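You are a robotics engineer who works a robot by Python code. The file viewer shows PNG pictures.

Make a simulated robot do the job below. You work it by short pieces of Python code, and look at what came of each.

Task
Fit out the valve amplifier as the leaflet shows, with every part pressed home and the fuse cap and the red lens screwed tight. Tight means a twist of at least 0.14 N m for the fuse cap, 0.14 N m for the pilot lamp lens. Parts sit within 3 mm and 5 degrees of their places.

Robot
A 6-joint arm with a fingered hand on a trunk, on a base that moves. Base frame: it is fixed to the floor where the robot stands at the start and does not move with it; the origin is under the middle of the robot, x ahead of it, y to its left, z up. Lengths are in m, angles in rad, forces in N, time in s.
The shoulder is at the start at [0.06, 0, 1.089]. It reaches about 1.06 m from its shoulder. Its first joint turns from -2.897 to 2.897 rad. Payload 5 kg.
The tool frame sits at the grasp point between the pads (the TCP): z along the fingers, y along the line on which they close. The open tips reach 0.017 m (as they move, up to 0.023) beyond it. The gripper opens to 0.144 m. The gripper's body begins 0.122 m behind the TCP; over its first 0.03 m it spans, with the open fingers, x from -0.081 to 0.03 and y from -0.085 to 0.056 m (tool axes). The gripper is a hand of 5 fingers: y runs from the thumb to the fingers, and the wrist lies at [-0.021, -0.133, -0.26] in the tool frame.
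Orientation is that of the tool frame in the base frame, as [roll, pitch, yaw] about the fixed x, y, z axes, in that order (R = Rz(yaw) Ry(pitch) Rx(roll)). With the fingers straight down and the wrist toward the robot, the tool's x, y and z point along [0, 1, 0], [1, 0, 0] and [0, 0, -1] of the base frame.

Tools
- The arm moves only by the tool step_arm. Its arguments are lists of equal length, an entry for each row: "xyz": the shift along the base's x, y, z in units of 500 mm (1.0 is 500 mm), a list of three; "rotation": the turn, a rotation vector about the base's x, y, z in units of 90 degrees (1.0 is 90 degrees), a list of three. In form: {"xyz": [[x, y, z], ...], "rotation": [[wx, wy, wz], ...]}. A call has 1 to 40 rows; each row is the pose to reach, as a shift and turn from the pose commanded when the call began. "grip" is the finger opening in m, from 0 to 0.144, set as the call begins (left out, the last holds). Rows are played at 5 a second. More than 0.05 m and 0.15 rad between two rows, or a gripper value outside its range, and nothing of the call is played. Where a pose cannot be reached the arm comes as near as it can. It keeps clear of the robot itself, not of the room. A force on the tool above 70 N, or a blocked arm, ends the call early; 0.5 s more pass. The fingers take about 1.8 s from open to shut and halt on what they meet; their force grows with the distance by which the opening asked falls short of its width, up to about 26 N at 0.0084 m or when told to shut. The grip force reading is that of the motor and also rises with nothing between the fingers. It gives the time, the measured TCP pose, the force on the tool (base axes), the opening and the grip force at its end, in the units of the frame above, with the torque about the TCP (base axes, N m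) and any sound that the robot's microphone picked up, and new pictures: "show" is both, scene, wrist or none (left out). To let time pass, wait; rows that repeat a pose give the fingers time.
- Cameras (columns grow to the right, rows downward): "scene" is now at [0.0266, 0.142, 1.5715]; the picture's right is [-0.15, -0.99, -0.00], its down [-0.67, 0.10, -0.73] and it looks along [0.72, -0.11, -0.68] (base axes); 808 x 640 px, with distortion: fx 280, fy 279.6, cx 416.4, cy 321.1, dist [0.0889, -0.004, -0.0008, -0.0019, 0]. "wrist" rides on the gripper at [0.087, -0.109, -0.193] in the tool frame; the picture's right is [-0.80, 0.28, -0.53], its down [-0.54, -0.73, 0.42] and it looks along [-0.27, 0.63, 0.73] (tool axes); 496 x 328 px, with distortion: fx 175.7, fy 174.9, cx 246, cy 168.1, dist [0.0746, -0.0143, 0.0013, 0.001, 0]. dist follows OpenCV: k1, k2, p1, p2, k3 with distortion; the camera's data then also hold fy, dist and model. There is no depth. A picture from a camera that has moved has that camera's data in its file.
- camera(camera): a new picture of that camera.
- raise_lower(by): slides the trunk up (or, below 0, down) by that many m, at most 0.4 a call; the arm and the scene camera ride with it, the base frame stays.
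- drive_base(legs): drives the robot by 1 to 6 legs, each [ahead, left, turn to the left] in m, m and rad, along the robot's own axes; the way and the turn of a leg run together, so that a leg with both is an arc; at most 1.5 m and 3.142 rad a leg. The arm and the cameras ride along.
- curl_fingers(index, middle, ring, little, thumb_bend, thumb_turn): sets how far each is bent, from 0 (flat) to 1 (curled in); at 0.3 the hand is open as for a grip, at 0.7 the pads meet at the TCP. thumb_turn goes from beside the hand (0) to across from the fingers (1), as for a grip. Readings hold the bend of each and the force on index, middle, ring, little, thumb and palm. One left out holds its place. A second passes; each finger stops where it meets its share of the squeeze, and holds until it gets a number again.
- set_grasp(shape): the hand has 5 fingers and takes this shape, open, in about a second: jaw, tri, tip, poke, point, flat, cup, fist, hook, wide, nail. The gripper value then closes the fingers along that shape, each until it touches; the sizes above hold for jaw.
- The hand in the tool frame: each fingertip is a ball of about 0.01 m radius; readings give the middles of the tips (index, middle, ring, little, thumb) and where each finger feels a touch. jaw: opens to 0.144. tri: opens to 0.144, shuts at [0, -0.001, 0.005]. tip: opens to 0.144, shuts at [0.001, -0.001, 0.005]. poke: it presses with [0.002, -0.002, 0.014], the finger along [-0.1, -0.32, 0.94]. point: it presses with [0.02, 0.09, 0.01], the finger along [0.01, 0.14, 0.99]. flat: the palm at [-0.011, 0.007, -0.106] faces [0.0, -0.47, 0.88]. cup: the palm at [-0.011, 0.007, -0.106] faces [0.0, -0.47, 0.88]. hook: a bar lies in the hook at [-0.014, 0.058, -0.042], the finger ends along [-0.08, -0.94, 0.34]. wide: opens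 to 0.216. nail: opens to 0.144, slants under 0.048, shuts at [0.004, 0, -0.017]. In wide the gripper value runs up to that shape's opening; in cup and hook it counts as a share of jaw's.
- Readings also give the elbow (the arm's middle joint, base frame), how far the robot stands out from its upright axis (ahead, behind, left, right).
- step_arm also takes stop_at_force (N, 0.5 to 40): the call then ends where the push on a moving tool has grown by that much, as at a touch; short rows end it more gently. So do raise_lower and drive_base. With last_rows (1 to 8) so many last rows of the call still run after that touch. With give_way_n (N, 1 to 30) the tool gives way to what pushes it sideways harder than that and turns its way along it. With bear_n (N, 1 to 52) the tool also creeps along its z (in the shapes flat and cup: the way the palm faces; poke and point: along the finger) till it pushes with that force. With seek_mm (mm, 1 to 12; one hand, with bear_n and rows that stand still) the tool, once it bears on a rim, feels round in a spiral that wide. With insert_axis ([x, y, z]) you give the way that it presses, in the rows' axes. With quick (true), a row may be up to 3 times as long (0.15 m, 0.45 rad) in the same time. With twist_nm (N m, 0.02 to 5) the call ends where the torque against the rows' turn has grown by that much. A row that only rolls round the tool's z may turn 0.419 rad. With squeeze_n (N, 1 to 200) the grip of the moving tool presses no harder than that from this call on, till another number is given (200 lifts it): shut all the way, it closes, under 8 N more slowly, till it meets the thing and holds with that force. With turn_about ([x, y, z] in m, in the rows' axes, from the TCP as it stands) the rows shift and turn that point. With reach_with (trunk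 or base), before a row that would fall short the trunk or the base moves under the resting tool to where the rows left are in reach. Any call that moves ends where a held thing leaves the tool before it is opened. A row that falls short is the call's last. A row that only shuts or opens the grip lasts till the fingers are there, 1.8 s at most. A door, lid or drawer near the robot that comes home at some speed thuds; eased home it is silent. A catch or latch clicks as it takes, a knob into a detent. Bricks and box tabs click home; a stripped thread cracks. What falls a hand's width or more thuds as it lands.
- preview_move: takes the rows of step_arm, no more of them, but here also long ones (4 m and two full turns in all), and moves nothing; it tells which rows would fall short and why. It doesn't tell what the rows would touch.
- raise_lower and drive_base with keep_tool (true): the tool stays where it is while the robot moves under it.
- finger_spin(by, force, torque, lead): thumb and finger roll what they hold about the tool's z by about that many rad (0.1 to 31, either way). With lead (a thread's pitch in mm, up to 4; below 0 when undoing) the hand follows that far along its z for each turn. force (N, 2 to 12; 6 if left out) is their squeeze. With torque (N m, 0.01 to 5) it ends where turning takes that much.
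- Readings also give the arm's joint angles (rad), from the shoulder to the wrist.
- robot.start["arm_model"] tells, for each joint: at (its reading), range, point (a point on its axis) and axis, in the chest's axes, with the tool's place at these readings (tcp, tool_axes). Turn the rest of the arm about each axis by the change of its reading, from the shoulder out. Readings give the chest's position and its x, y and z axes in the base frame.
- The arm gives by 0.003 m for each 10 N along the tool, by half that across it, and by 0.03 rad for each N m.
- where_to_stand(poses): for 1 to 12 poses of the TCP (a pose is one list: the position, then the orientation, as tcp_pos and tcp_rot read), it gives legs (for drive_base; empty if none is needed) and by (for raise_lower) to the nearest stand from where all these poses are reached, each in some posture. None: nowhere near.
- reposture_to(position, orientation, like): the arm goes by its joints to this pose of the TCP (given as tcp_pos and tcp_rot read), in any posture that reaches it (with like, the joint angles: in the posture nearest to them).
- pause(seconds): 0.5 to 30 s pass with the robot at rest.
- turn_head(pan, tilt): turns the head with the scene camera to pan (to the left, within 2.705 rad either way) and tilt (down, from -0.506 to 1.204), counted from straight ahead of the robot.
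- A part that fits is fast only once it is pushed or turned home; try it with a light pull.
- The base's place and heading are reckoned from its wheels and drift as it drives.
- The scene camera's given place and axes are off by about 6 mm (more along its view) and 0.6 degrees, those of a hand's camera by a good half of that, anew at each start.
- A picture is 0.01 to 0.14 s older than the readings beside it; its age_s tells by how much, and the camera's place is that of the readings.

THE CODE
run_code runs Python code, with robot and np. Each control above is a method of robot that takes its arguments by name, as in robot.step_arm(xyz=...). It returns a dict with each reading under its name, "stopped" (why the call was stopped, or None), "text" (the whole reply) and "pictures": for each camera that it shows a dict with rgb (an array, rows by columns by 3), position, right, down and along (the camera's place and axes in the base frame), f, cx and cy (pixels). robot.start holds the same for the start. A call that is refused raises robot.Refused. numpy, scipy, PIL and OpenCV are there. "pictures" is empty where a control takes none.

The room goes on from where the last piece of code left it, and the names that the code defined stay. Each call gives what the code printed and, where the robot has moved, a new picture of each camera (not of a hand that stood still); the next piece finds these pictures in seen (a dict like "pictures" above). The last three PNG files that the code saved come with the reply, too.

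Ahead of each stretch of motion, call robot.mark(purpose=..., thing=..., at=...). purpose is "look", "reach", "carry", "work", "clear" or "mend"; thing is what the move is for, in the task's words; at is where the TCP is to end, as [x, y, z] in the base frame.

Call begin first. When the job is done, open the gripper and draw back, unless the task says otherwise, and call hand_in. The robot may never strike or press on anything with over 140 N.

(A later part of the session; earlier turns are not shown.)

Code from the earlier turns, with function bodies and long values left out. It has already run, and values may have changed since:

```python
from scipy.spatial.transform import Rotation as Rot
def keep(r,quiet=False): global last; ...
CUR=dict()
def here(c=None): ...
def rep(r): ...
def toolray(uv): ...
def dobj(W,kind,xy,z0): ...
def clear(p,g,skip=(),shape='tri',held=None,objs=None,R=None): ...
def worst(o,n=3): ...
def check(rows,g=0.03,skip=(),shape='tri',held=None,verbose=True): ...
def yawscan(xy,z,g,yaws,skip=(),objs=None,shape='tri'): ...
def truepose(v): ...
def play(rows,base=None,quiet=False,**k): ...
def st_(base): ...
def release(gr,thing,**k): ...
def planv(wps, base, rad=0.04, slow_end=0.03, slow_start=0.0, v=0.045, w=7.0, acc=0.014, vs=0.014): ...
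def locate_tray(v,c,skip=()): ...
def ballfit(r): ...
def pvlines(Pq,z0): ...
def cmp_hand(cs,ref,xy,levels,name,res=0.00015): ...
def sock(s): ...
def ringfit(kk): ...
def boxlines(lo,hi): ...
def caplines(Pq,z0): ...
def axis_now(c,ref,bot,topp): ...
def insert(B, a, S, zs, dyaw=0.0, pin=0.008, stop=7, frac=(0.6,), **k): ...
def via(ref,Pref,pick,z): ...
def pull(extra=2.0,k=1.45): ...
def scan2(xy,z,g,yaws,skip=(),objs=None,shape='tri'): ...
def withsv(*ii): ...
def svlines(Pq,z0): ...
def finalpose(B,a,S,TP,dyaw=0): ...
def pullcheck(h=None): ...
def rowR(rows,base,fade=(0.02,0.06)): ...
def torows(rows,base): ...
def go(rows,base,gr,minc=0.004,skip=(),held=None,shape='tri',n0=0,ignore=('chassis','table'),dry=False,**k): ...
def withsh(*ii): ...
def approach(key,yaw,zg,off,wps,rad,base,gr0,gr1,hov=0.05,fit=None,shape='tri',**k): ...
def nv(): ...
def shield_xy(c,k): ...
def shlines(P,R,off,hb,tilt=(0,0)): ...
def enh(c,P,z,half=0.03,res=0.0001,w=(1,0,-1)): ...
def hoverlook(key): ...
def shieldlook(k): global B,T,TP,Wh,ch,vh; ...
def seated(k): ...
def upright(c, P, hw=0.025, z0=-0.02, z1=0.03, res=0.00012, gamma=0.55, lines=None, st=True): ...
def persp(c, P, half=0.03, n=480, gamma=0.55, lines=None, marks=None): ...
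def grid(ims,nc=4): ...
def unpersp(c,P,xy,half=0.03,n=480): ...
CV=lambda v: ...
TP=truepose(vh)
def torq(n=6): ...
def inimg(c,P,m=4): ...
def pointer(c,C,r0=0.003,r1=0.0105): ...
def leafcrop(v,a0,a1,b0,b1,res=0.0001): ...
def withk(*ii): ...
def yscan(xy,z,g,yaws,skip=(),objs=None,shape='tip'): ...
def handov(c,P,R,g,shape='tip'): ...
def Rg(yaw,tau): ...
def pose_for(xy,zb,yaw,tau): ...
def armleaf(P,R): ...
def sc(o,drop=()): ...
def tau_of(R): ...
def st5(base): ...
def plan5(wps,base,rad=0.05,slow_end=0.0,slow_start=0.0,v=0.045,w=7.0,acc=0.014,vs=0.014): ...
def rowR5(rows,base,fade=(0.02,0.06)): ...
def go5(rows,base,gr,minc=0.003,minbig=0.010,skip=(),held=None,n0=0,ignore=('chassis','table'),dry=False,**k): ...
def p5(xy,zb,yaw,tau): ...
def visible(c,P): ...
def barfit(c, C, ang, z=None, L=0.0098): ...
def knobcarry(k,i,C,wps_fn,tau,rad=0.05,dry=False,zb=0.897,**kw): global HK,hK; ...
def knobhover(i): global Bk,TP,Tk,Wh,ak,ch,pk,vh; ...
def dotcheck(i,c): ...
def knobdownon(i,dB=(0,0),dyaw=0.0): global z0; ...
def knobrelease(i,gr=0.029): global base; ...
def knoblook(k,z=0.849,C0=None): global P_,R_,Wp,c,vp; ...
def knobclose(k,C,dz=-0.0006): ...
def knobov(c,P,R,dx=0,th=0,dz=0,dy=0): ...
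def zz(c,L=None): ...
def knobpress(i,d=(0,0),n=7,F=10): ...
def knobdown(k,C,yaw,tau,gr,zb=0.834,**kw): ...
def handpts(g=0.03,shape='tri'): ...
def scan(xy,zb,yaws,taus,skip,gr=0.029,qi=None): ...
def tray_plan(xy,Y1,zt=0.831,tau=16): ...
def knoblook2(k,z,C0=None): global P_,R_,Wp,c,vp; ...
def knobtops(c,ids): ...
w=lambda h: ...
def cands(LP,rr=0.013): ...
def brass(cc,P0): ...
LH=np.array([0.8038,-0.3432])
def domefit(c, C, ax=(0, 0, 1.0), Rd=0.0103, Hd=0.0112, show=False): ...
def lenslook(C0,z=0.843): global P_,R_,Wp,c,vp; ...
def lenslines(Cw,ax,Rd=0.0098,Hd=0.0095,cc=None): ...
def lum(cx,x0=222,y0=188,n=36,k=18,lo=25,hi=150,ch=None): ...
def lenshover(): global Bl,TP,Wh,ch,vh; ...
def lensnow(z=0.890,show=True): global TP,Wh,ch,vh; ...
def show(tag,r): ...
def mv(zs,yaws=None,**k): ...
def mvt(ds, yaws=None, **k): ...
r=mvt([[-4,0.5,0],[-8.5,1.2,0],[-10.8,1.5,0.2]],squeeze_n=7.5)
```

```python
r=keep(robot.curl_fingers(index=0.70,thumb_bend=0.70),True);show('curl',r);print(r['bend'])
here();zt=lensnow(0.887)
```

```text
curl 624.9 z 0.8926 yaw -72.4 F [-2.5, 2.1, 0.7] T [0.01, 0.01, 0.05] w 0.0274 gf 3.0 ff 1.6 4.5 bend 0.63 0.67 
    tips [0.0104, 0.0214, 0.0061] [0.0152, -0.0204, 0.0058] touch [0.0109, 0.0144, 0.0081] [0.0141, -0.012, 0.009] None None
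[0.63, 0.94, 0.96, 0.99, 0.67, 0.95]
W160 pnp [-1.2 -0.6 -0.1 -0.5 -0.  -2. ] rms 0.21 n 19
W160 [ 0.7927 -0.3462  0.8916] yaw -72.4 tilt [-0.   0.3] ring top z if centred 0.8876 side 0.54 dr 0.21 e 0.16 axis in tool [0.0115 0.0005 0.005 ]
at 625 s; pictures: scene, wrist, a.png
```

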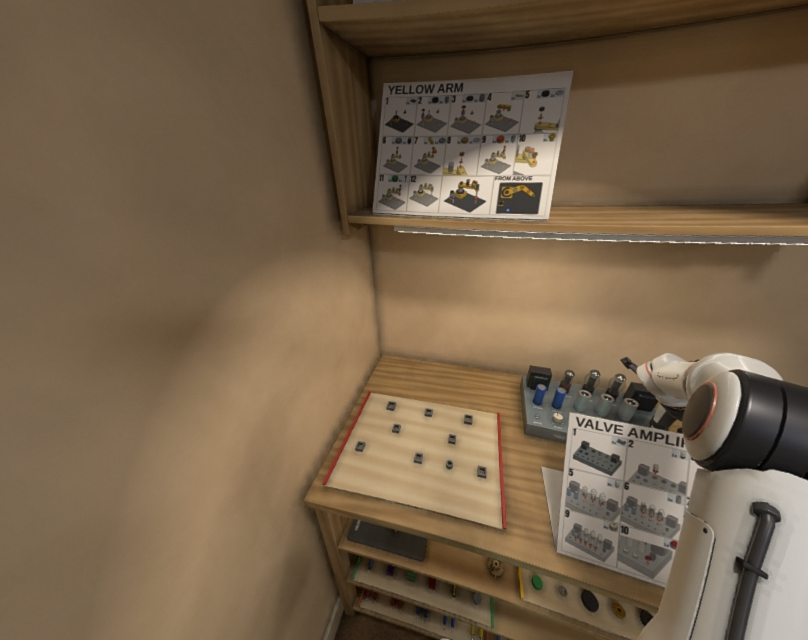

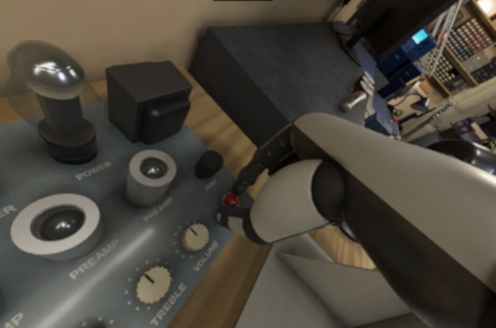

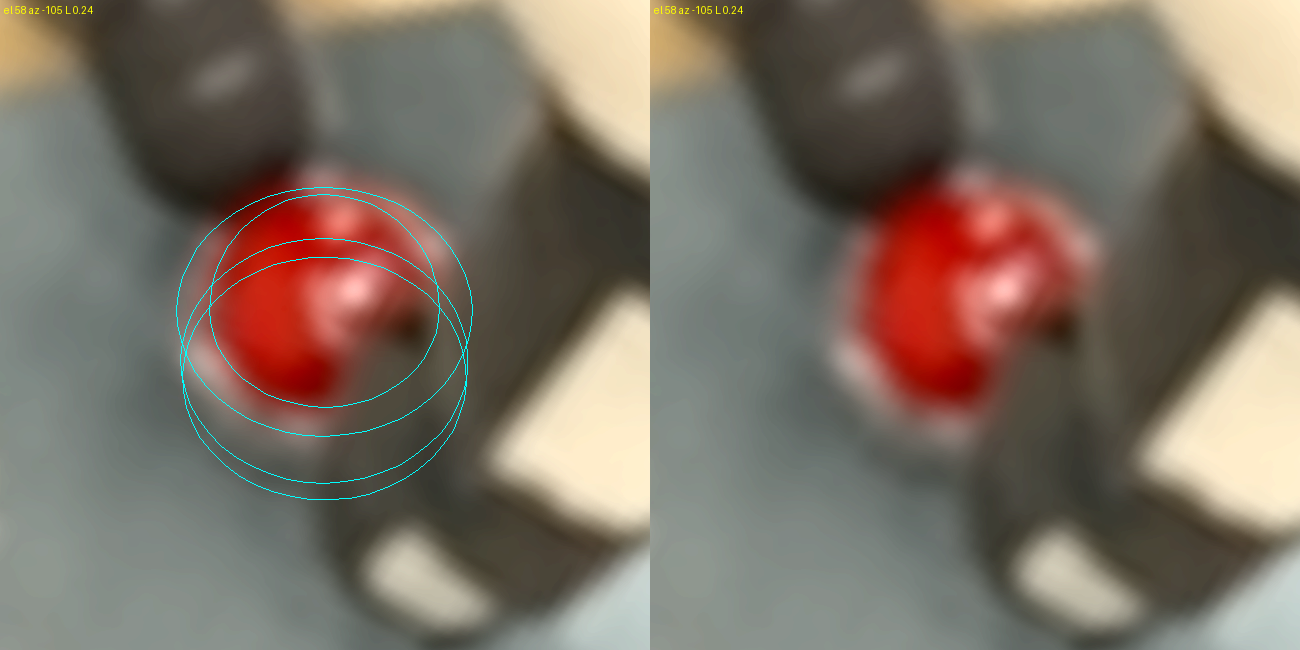

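```python
AXT=np.array([0.012,0.0008,0.008])
def tq(r):
    F=np.array(r['force']);T=np.array(r['wrist_torque']);a=CUR['R']@AXT
    return (T-np.cross(a,F))[2]
def show2(tag,r):
    show(tag,r);print('    twist about the lens %.3f'%tq(r),'force in tool axes',np.round(CUR['R'].T@np.array(r['force']),1))
r=mvt([[0,-0.5,1.2],[0,-1,2.2],[0,-1,2.2]],squeeze_n=200);show2('push',r)
r=keep(robot.curl_fingers(index=0.72,thumb_bend=0.76),True);show2('curl',r)
here();zt=lensnow(0.887)
```

```text
push 625.7 z 0.8929 yaw -72.2 F [-6.5, 9.3, 7.1] T [0.14, -0.02, 0.14] w 0.0255 gf 11.3 ff 5.5 16.2 bend 0.61 0.71 
    tips [0.0098, 0.0248, 0.007] [0.0153, -0.015, 0.0055] touch [0.011, 0.0181, 0.0091] [0.0146, -0.0078, 0.01] None None
    twist about the lens 0.012 force in tool axes [ -3.4 -10.9  -7. ]
curl 626.6 z 0.8937 yaw -72.1 F [-6.3, 8.0, 9.3] T [0.08, -0.04, 0.19] w 0.023 gf 11.4 ff 6.5 16.7 bend 0.61 0.69 
    tips [0.0092, 0.0235, 0.0076] [0.0183, -0.0128, 0.0036] touch [0.0108, 0.0171, 0.011] [0.0164, -0.0066, 0.0094] None None
    twist about the lens 0.078 force in tool axes [-3.6 -9.6 -9.2]
W161 pnp [-1.3 -1.2  0.4 -0.2 -0.  -2.4] rms 0.21 n 20
W161 [ 0.7925 -0.3432  0.8934] yaw -72.2 tilt [0.1 0.5] ring top z if centred 0.8954 side 2.82 dr -1.35 e 0.27 axis in tool [0.0107 0.0035 0.005 ]
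at 627 s; pictures: scene, wrist, a.png
```

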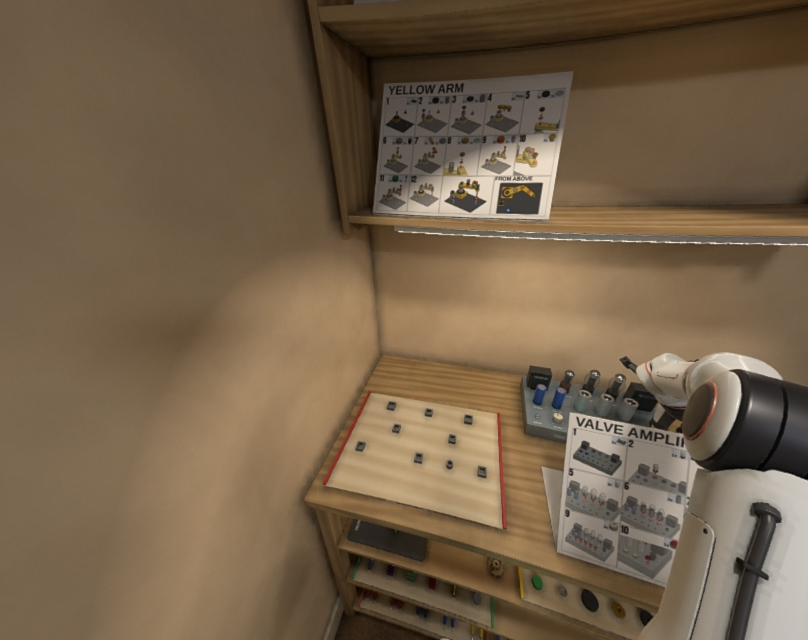

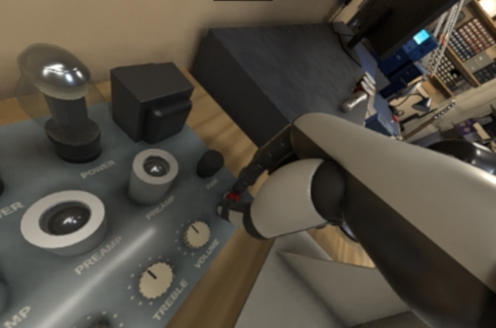

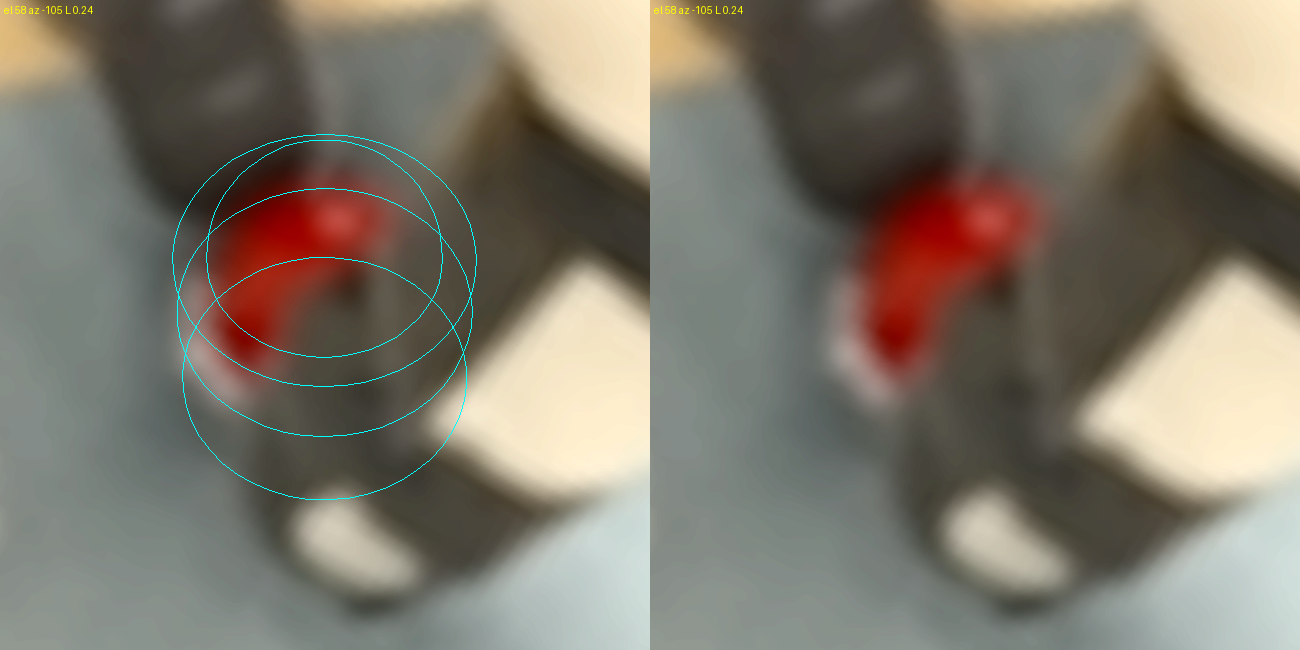

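```python
robot.mark(purpose='mend',thing='red lens',at=[0.8032,-0.3432,0.892])
r=keep(robot.curl_fingers(index=0.60,thumb_bend=0.60),True);show('open',r)
here();zt=lensnow(0.887)
P,R=TP;Rn=Rg(-70,0)@Rot.from_euler('x',-1.6,degrees=True).as_matrix()
print('thumb minus index height %.4f'%((Rn@np.array([0,-0.021,0.005]))[2]-(Rn@np.array([0,0.021,0.005]))[2]))
```

```text
open 627.9 z 0.8924 yaw -72.5 F [-1.4, 0.5, 4.4] T [-0.07, -0.08, 0.02] w 0.0387 gf 2.4 ff 4.2 0.0 bend 0.61 0.61 
    tips [0.0087, 0.022, 0.0087] [0.0215, -0.0285, 0.0038] touch [0.0151, 0.0252, 0.0185] None None None
W162 pnp [-0.5 -1.3  0.6  0.3 -0.1 -0.6] rms 0.20 n 18
W162 [ 0.794  -0.3463  0.8916] yaw -72.5 tilt [0.2 0.2] ring top z if centred 0.8882 side 0.08 dr 0.47 e 0.10 axis in tool [0.0103 0.     0.005 ]
thumb minus index height -0.0012
at 628 s; pictures: scene, wrist, a.png
```

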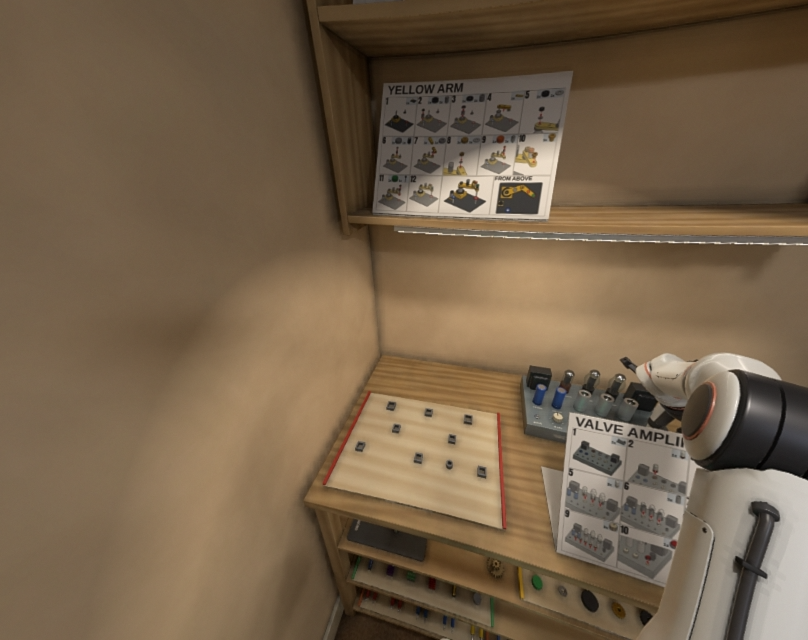

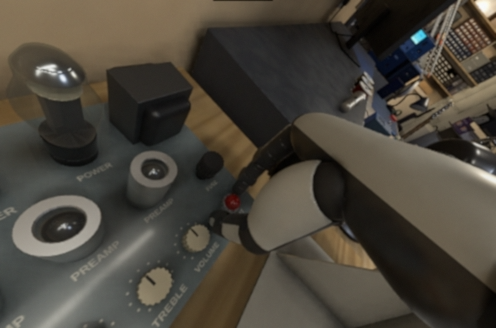

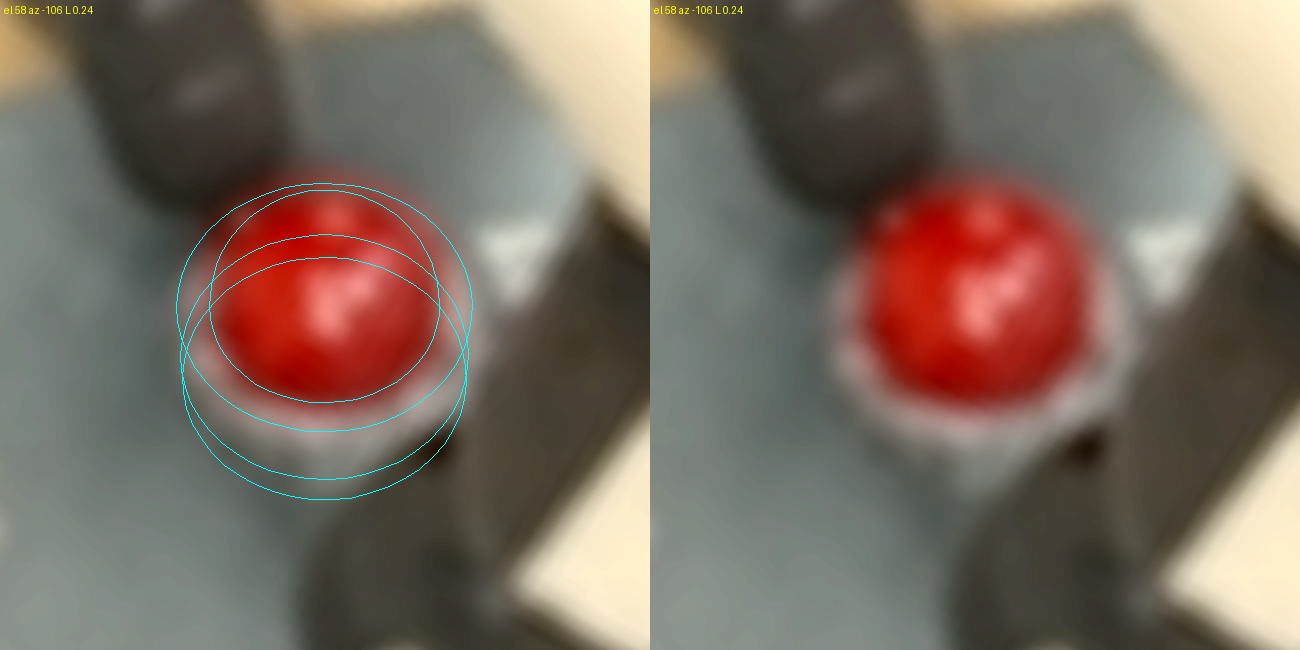

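```python
Pn=np.r_[LH,0.8925]-Rn@np.array([0.0005,0.0003,0.007]);Pn[2]=0.8925
d=Pn-P+[0,0,0.0028];rv=Rot.from_matrix(Rn@R.T).as_rotvec()/(np.pi/2)
fx=[0.15,0.5,0.85,1,1];fz=[0.8,1,1,1,1]
r=keep(robot.step_arm(xyz=[[d[0]*a/0.5,d[1]*a/0.5,d[2]*b/0.5] for a,b in zip(fx,fz)],rotation=[(rv*a).tolist() for a in fx],grip=0.033),True);show('back',r)
here();zt=lensnow(0.887);print(r['bend'],r['shape'])
```

```text
back 629.1 z 0.894 yaw -69.8 F [-0.1, -1.0, -0.2] T [0.0, 0.0, -0.03] w 0.0319 gf 0.1 ff 0.0 0.1 bend 0.6 0.61 
    tips [0.0, 0.0266, 0.0057] [0.0002, -0.0283, 0.0039] touch None None None None
W163 pnp [-1.5 -0.7 -0.7 -0.3  0.3 -1.9] rms 0.17 n 19
W163 [ 0.8022 -0.3431  0.8928] yaw -69.8 tilt [ 0.  -1.6] ring top z if centred 0.8873 side 0.41 dr 0.47 e 0.13 axis in tool [0.0015 0.0005 0.005 ]
[0.6, 0.93, 0.95, 0.96, 0.61, 1.0] tip
at 629 s; pictures: scene, wrist, a.png
```

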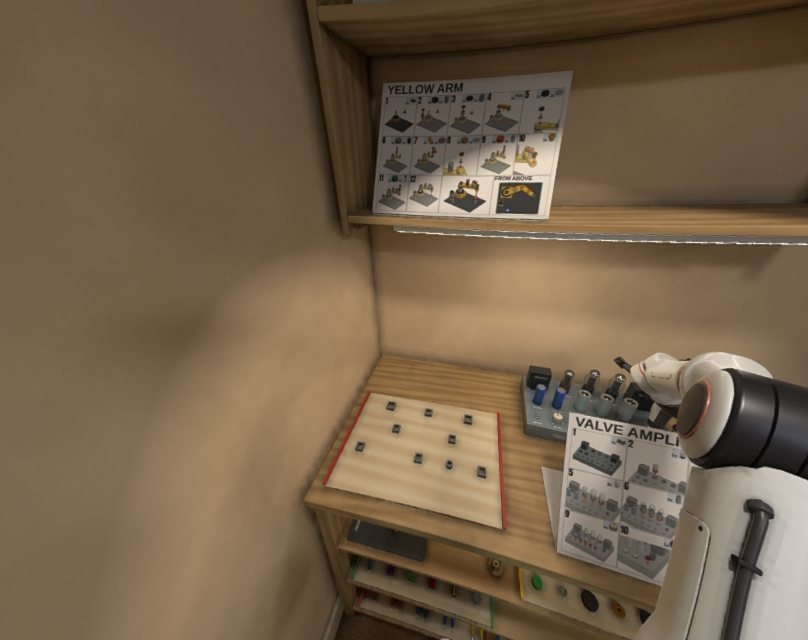

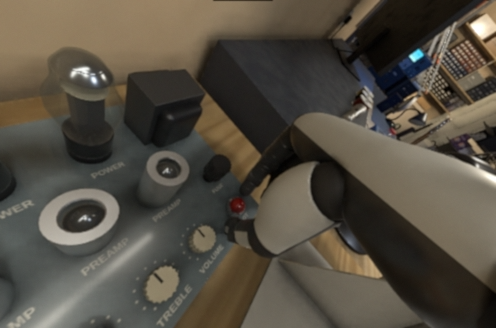

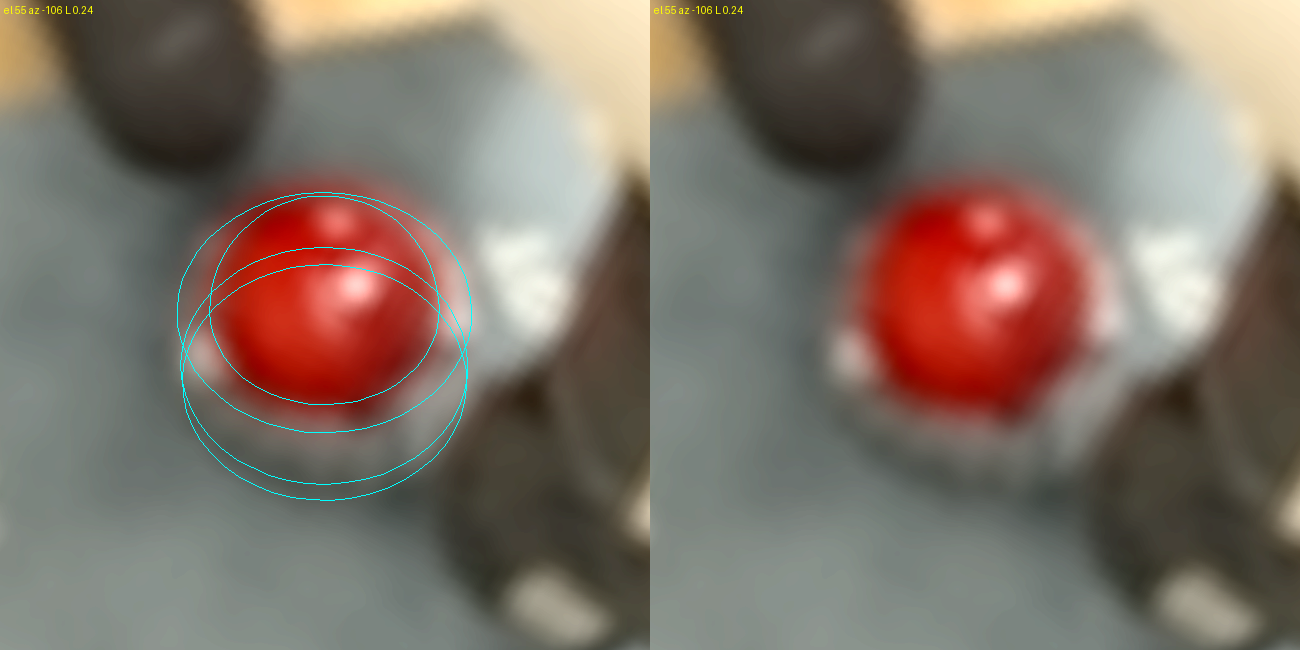

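```python
AXT=np.array([0.0008,0.0005,0.007])
robot.mark(purpose='work',thing='red lens',at=[0.8032,-0.3432,0.890])
r=mvt([[0.4,0,1.5],[0.7,0,2.5]]);show('down',r)
r=mvt([[0,0,0]]*2,grip=0.0,squeeze_n=6);show2('close',r)
r=mvt([[0,-0.4,2],[0,-0.7,3.5]],squeeze_n=13);show2('13',r)
r=mvt([[0,-0.3,2],[0,-0.5,3.2]],squeeze_n=22);show2('22',r)
ta=(CUR['R']@AXT).tolist();good=0
if r['gripper_force']>18:
    for i,a in enumerate([8,3.5,3,2.5,2.5,2.5,2.5,2.5,2.5,2.5]):
        if good: r=keep(robot.pause(seconds=0.5),True)
        else: r=mv([-0.00015]*1,[-a],turn_about=ta)
        show2('step %d'%i,r)
        if r['gripper_force']<13: break
        good=good+1 if tq(r)>=0.195 else 0
        if good>=2 or tq(r)>0.27: break
r=mvt([[0,0.4,-3.5],[0,1,-7.5],[0,1.2,-9]],grip=0.030);show('open',r)
here();zt=lensnow(0.887)
```

```text
down 630.0 z 0.8918 yaw -69.7 F [1.0, 0.9, 2.1] T [0.07, 0.02, -0.03] w 0.032 gf 0.1 ff 0.0 2.0 bend 0.6 0.61 
    tips [0.0, 0.0266, 0.0057] [0.0002, -0.0283, 0.0039] touch None [0.0046, -0.0331, 0.0176] None None
close 631.7 z 0.8903 yaw -69.8 F [1.1, -3.5, 1.6] T [-0.04, -0.02, -0.02] w 0.0193 gf 6.1 ff 8.6 4.4 bend 0.64 0.63 
    tips [0.0014, 0.0189, 0.006] [-0.0005, -0.0219, 0.0036] touch [0.0006, 0.0123, 0.0081] [0.0003, -0.0144, 0.0083] None None
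    twist about the lens -0.017 force in tool axes [-0.2  3.7 -1.5]
13 632.4 z 0.8904 yaw -69.8 F [0.6, -4.4, 8.0] T [-0.01, 0.0, -0.01] w 0.0169 gf 13.3 ff 15.9 11.2 bend 0.64 0.64 
    tips [0.0014, 0.0189, 0.006] [0.0004, -0.0219, 0.0039] touch [0.0013, 0.0131, 0.0093] [0.0008, -0.013, 0.0079] None None
    twist about the lens -0.006 force in tool axes [-1.   4.5 -7.9]
22 633.0 z 0.8915 yaw -69.8 F [-2.5, -3.5, 13.2] T [-0.07, -0.03, -0.05] w 0.017 gf 21.8 ff 24.9 21.2 bend 0.64 0.64 
    tips [0.0014, 0.0189, 0.006] [-0.0011, -0.0199, 0.0038] touch [0.0012, 0.0131, 0.008] [0.0001, -0.0137, 0.0086] None None
    twist about the lens -0.046 force in tool axes [ -3.7   2.8 -13.1]
step 0 633.7 z 0.8917 yaw -77.6 F [0.4, -3.0, 11.5] T [-0.09, 0.02, 0.0] w 0.0165 gf 14.2 ff 23.9 19.6 bend 0.64 0.64 
    tips [0.0014, 0.0189, 0.006] [-0.0033, -0.0202, 0.0032] touch [0.0007, 0.0128, 0.0091] [-0.0013, -0.0134, 0.0085] None None
    twist about the lens 0.003 force in tool axes [ -0.8   3.3 -11.4]
step 1 634.3 z 0.8913 yaw -81.0 F [-0.5, -4.2, 12.5] T [-0.05, -0.02, 0.12] w 0.0164 gf 14.3 ff 17.9 15.3 bend 0.64 0.64 
    tips [0.0014, 0.0189, 0.006] [-0.0024, -0.0208, 0.0038] touch [0.0013, 0.0119, 0.0083] [-0.0009, -0.0134, 0.0087] None None
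    twist about the lens 0.124 force in tool axes [ -2.    4.1 -12.4]
step 2 634.7 z 0.8902 yaw -83.8 F [-1.2, -4.1, 12.4] T [-0.04, 0.07, 0.15] w 0.0176 gf 14.5 ff 19.1 17.4 bend 0.64 0.64 
    tips [0.0014, 0.0189, 0.006] [-0.0024, -0.0208, 0.0038] touch [0.0013, 0.0112, 0.0076] [-0.0007, -0.0141, 0.0079] None None
    twist about the lens 0.154 force in tool axes [ -2.7   3.8 -12.3]
step 3 635.3 z 0.8899 yaw -86.2 F [-1.2, -3.5, 12.8] T [0.03, 0.02, 0.17] w 0.0187 gf 4.7 ff 14.0 13.0 bend 0.64 0.64 
    tips [0.0014, 0.0189, 0.006] [-0.0036, -0.0211, 0.0027] touch [0.0011, 0.0133, 0.0079] [-0.0015, -0.0149, 0.0092] None None
    twist about the lens 0.174 force in tool axes [ -2.5   3.2 -12.7]
open 636.4 z 0.8931 yaw -86.6 F [-0.1, 0.5, 1.5] T [0.02, 0.01, -0.01] w 0.0323 gf 0.0 ff 0.0 0.0 bend 0.61 0.61 
    tips [0.0001, 0.0256, 0.0061] [-0.0033, -0.0252, 0.0027] touch None None None None
W164 pnp [-2.1  0.6  0.2 -0.7  0.4 -2. ] rms 0.15 n 14
W164 [ 0.803  -0.3426  0.8925] yaw -86.6 tilt [-0.1 -1.5] ring top z if centred 0.8866 side 0.77 dr 0.10 e 0.14 axis in tool [0.0007 0.0006 0.005 ]
at 636 s; pictures: scene, wrist, a.png
```

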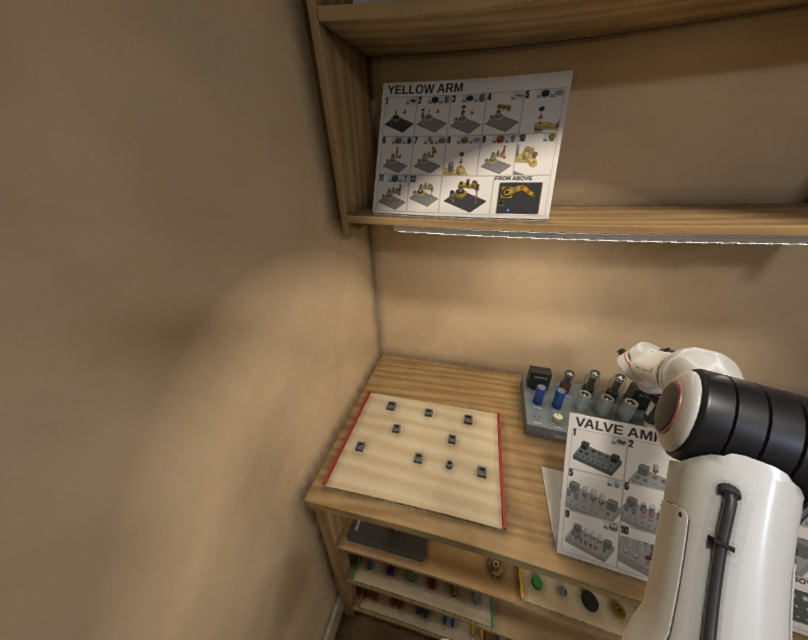

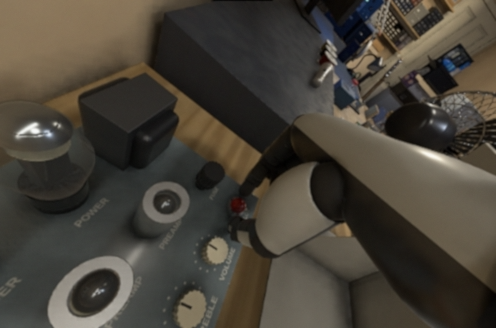

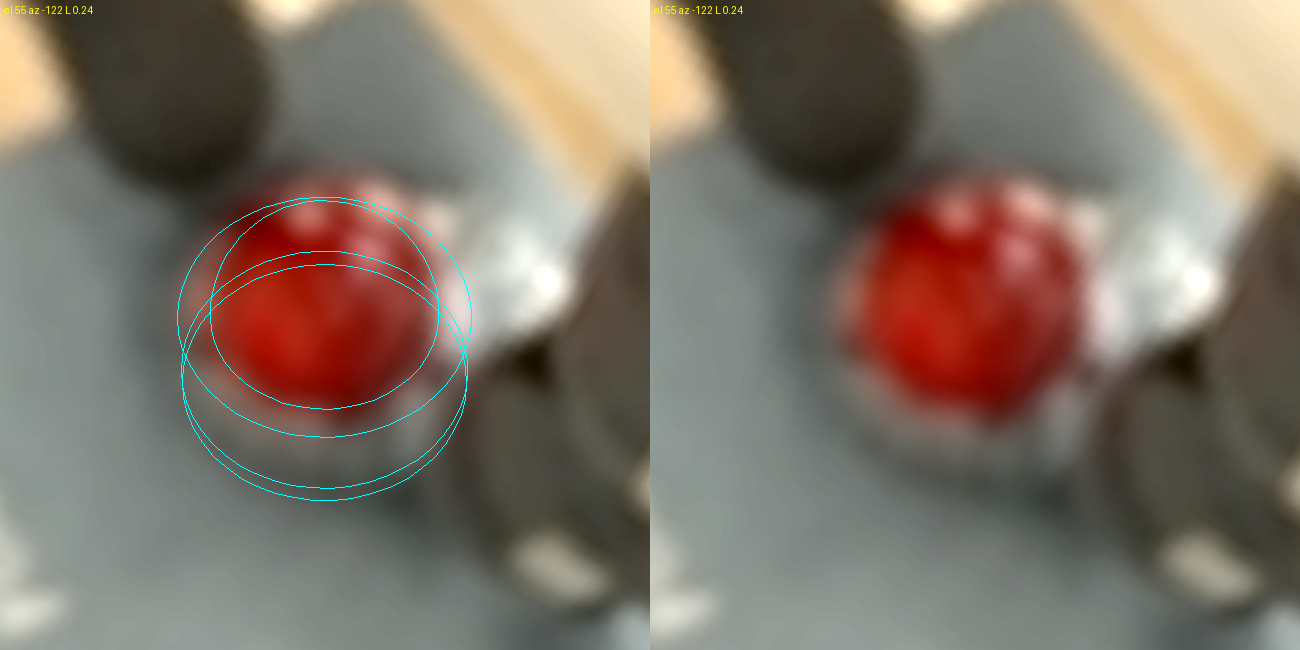

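```python
def quickstroke(tw=0.22,pre=3.5,step=6.0,n=5):
    ta=(CUR['R']@AXT).tolist()
    zs=[-pre*0.001*0.7]+[-pre*0.001]*n;ys=[-1.0]+[-1.0-step*(k+1) for k in range(n)]
    r=mv(zs,ys,grip=0.0,squeeze_n=200,turn_about=ta,twist_nm=tw);show2('stroke',r);return r
r=mvt([[0,0,1.2],[0,0,2.0]]);show('down',r)
r=mvt([[0,0,0],[0,0,0.3],[0,-0.2,1.8],[0,-0.4,3.2]],grip=0.0,squeeze_n=7);show2('close',r)
if min(r['finger forces'][0],r['finger forces'][4])>3.5:
    rT=quickstroke()
    r=mvt([[0,0,-3.5],[0,0.4,-7.5],[0,0.4,-9]],grip=0.030);show('open',r)
here();zt=lensnow(0.887)
```

```text
down 637.3 z 0.8903 yaw -86.6 F [0.2, 0.5, 1.6] T [0.06, 0.02, 0.02] w 0.0292 gf 0.0 ff 0.1 1.4 bend 0.6 0.62 
    tips [0.0, 0.0254, 0.0059] [-0.0001, -0.0267, 0.0037] touch None [0.0049, -0.0308, 0.0186] None None
close 639.2 z 0.8908 yaw -86.6 F [0.7, -2.0, 6.6] T [0.04, 0.04, 0.04] w 0.0203 gf 7.2 ff 8.7 8.8 bend 0.63 0.64 
    tips [0.0001, 0.0196, 0.0062] [-0.0002, -0.021, 0.0039] touch [0.0, 0.0129, 0.0078] [0.0017, -0.0171, 0.0096] None None
    twist about the lens 0.041 force in tool axes [ 0.6  2.2 -6.5]
stroke 640.9 z 0.8929 yaw -117.4 F [0.8, -5.6, 14.7] T [-0.06, 0.03, 0.15] w 0.0175 gf 4.8 ff 15.5 10.4 bend 0.66 0.65 
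    tips [0.0016, 0.0153, 0.0055] [-0.0067, -0.0178, 0.003] touch [0.0011, 0.0113, 0.0086] [-0.0048, -0.0125, 0.0082] None None
    twist about the lens 0.154 force in tool axes [  0.4   6.  -14.5]
open 642.1 z 0.8927 yaw -117.7 F [1.1, 0.3, -0.3] T [0.01, -0.02, 0.01] w 0.03 gf 0.0 ff 0.1 0.0 bend 0.6 0.62 
    tips [-0.0007, 0.0259, 0.0062] [-0.0015, -0.0267, 0.0033] touch None None None None
W165 pnp [-1.7  0.1  0.2 -0.4  0.1 -0.2] rms 0.12 n 12
W165 [ 0.8027 -0.3427  0.8918] yaw -117.7 tilt [-1.1 -1.4] ring top z if centred 0.8870 side 0.42 dr 0.18 e 0.11 axis in tool [ 0.0012 -0.0002  0.005 ]
at 642 s; pictures: scene, wrist, a.png
```

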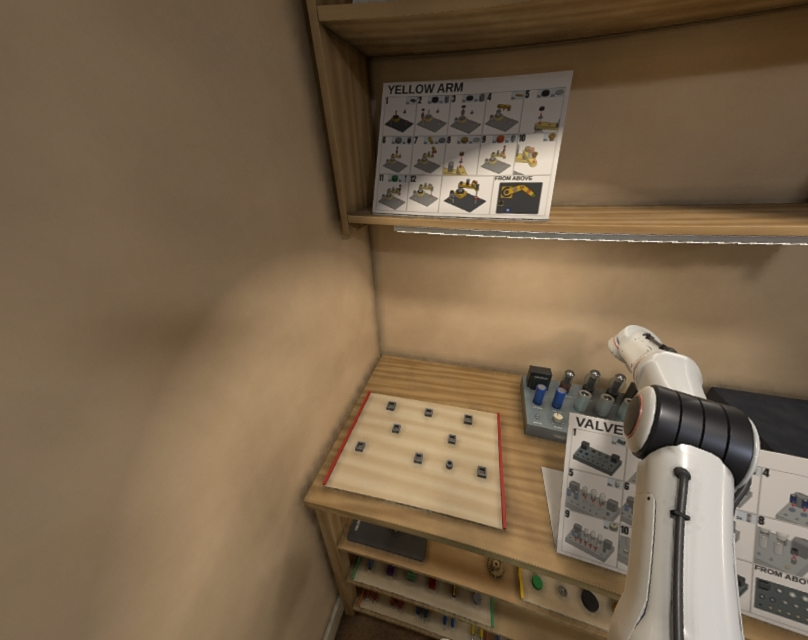

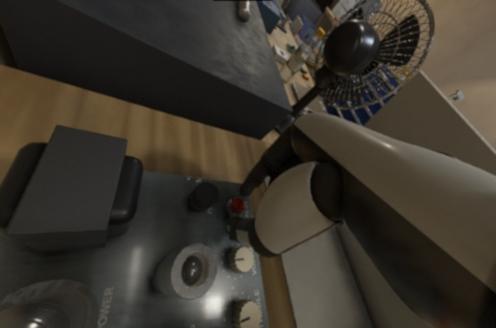

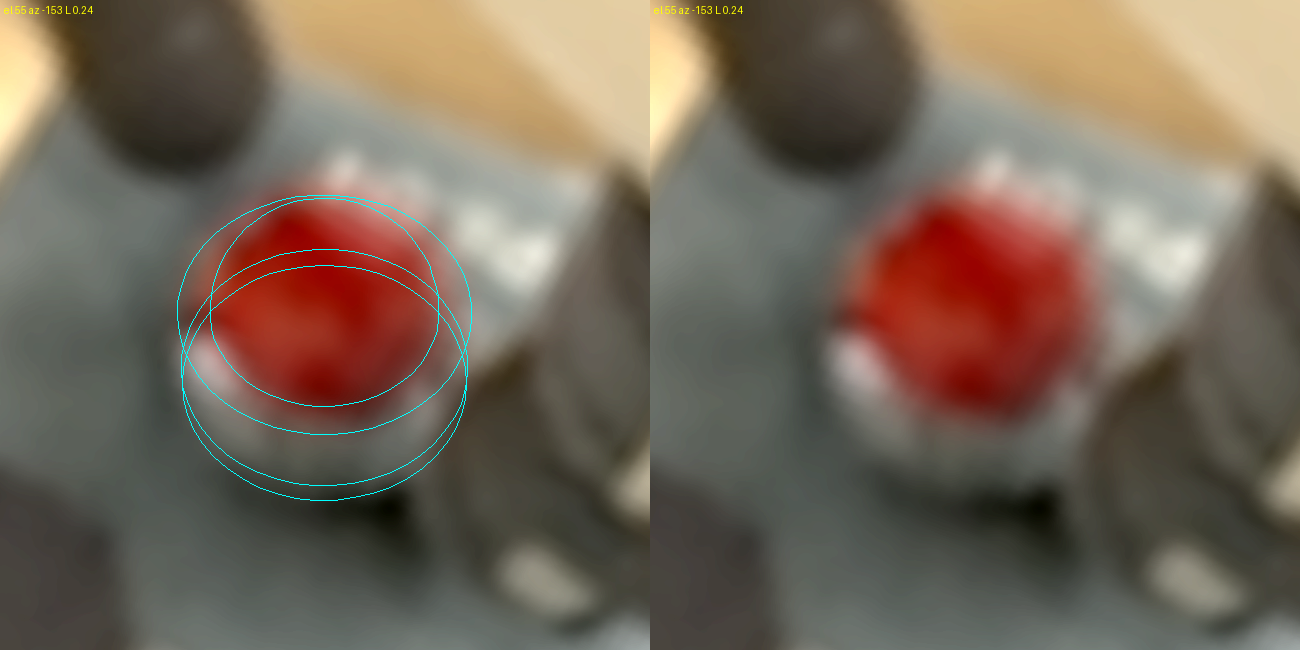

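```python
P,R=TP;Rn=Rg(-70,0)@Rot.from_euler('x',-1.5,degrees=True).as_matrix()
Pn=np.r_[LH,0.894]-Rn@np.array([0.0008,0.0,0.007]);Pn[2]=0.894
d=Pn-P;rv=Rot.from_matrix(Rn@R.T).as_rotvec()/(np.pi/2);ss=[0.07,0.21,0.38,0.55,0.72,0.87,0.97,1.0]
robot.mark(purpose='mend',thing='red lens',at=Pn.tolist())
r=keep(robot.step_arm(xyz=[[d[0]*a/0.5,d[1]*a/0.5,d[2]*min(1,3*a)/0.5] for a in ss],rotation=[(rv*a).tolist() for a in ss]),True);show('back',r)
here();zt=lensnow(0.887)
```

```text
back 644.1 z 0.8956 yaw -69.8 F [0.6, 0.4, 0.7] T [0.0, 0.0, -0.01] w 0.0296 gf 0.1 ff 0.0 0.0 bend 0.61 0.61 
    tips [-0.0011, 0.0259, 0.0061] [-0.0015, -0.0267, 0.0033] touch None None None None
W166 pnp [ 0.  -1.2 -0.2 -0.3  0.2 -1.7] rms 0.15 n 19
W166 [ 0.8035 -0.3426  0.8953] yaw -69.9 tilt [ 0.4 -1.1] ring top z if centred 0.8868 side 0.39 dr 0.34 e 0.11 axis in tool [0.0001 0.0005 0.005 ]
at 644 s; pictures: scene, wrist, a.png
```

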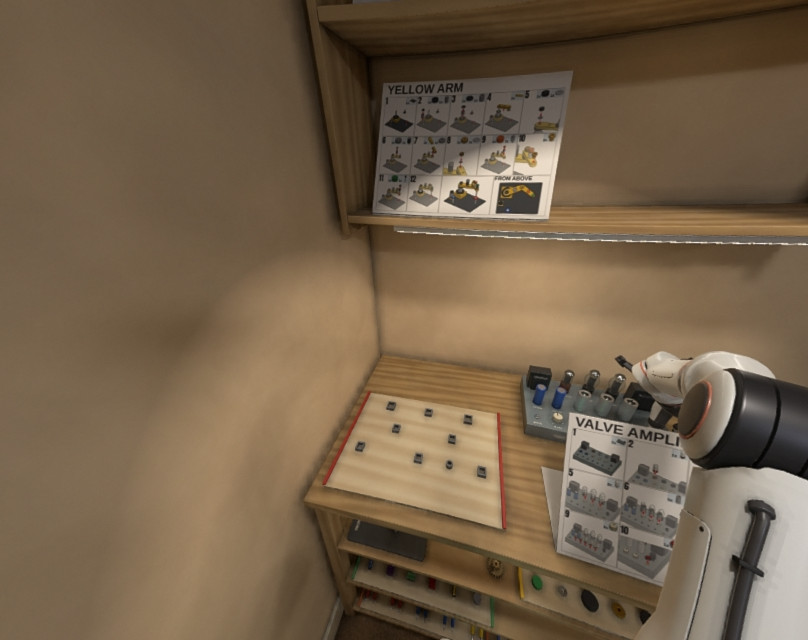

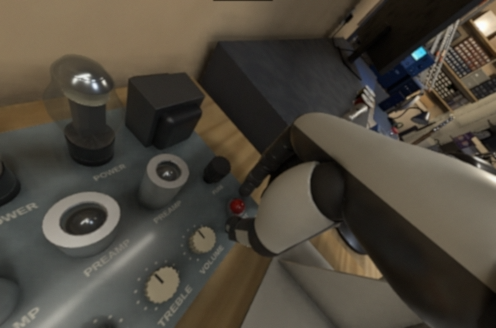

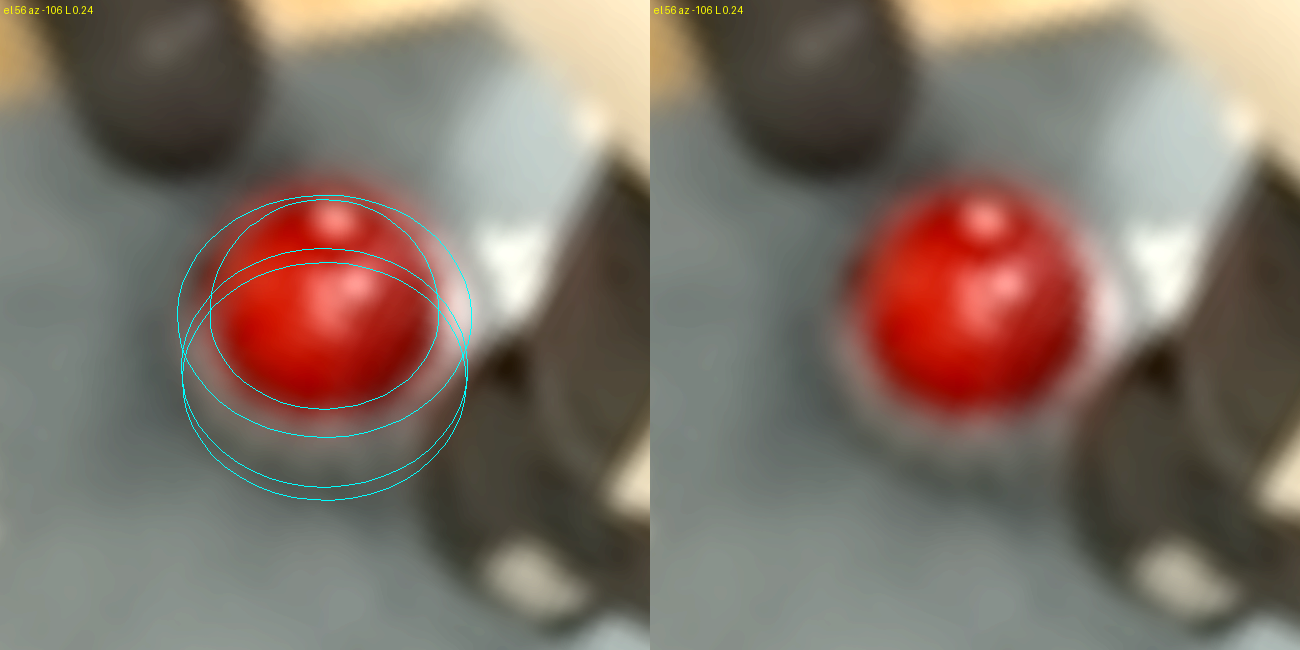

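```python
robot.mark(purpose='work',thing='red lens',at=[0.8033,-0.3430,0.8935])
r=mvt([[0,0,1.2],[0,0,1.4],[0,0,1.4],[0,0,1.4],[0,0,1.4]],grip=0.0,squeeze_n=7);show2('close',r)
r=mvt([[0,0,2.5],[0,0,5]]);show2('bear',r)
here();zt=lensnow(0.887)
```

```text
close 645.6 z 0.8951 yaw -70.0 F [0.6, -3.4, 2.3] T [-0.07, -0.05, 0.03] w 0.0156 gf 5.0 ff 6.4 3.1 bend 0.64 0.65 
    tips [0.0007, 0.0182, 0.0059] [0.0005, -0.0193, 0.0041] touch [0.0009, 0.012, 0.0115] [0.0001, -0.0109, 0.0079] None None
    twist about the lens 0.033 force in tool axes [-0.6  3.4 -2.2]
bear 646.2 z 0.8938 yaw -69.9 F [-0.8, -2.3, 8.4] T [-0.08, -0.04, -0.01] w 0.016 gf 4.8 ff 8.8 5.6 bend 0.65 0.65 
    tips [0.0007, 0.0168, 0.0054] [0.0005, -0.0193, 0.0041] touch [0.0015, 0.0126, 0.0109] [-0.0003, -0.0117, 0.008] None None
    twist about the lens -0.008 force in tool axes [-1.5  2.  -8.4]
W167 pnp [-0.9 -0.9  0.1 -0.4  0.2 -1.1] rms 0.24 n 18
W167 [ 0.8048 -0.3434  0.894 ] yaw -69.9 tilt [ 0.7 -1.4] ring top z if centred 0.8877 side 0.58 dr 0.01 e 0.20 axis in tool [-0.0008 -0.0007  0.005 ]
at 646 s; pictures: scene, wrist, a.png
```

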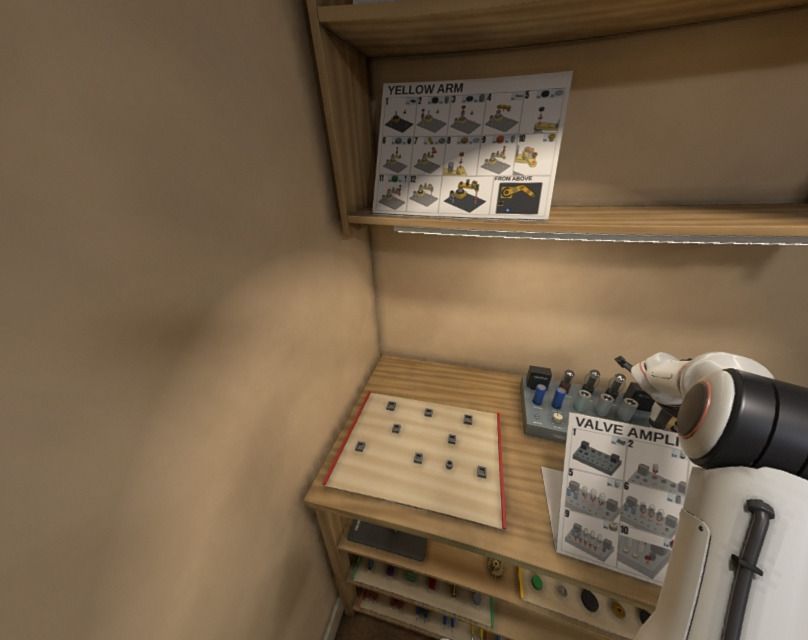

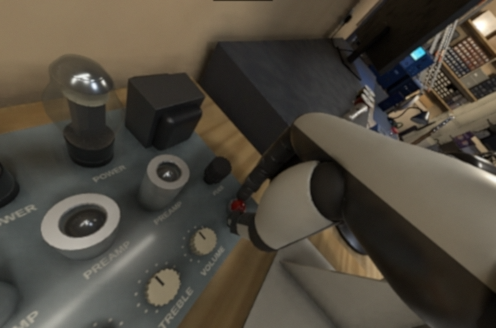

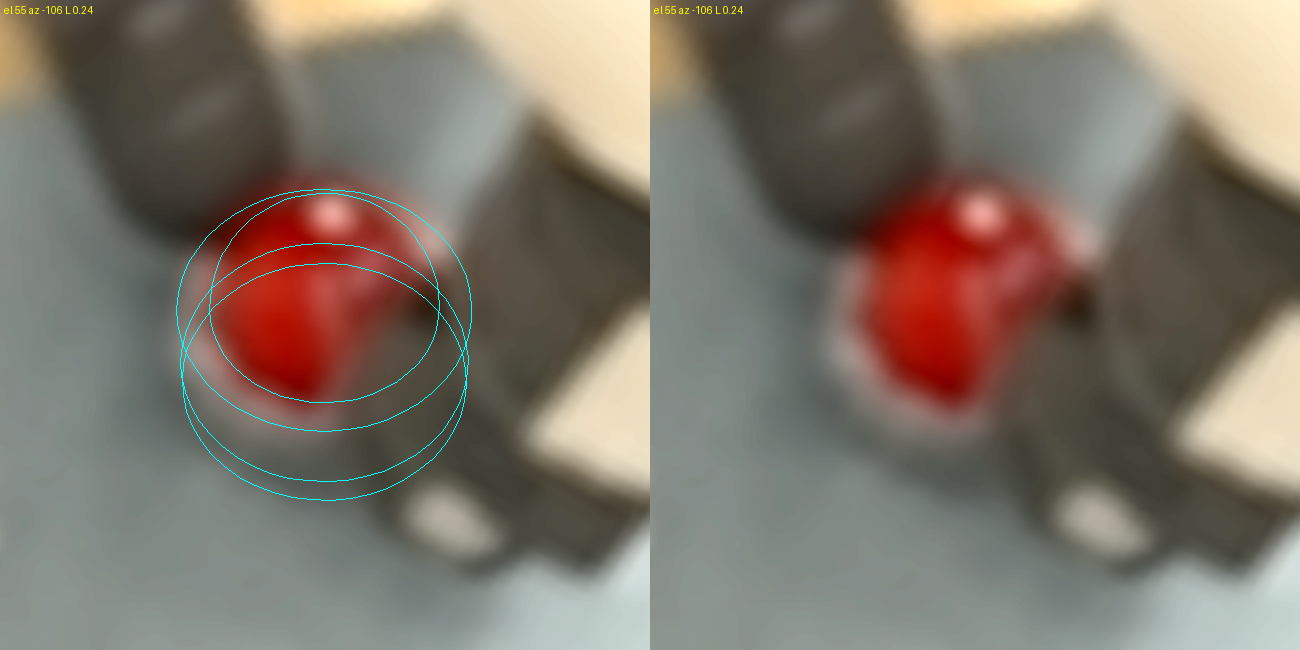

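```python
r=mvt([[0,0,3.5]],grip=0.0,squeeze_n=200);show2('full',r)
if r['gripper_force']>16:
    rT=quickstroke(tw=0.21,pre=4.0,step=6.5,n=5)
    r=mvt([[0,0,-6],[0,0,-11],[0,0,-12.5]],grip=0.030);show('open',r)
```

```text
full 646.9 z 0.8939 yaw -69.8 F [0.2, -1.6, 13.5] T [-0.07, -0.05, -0.03] w 0.0171 gf 4.7 ff 10.1 8.3 bend 0.65 0.64 
    tips [0.0007, 0.0168, 0.0054] [0.0, -0.0197, 0.0031] touch [0.0008, 0.0124, 0.0113] [-0.0003, -0.0129, 0.0093] None None
    twist about the lens -0.028 force in tool axes [ -0.3   1.9 -13.5]
at 647 s; pictures: scene, wrist
```

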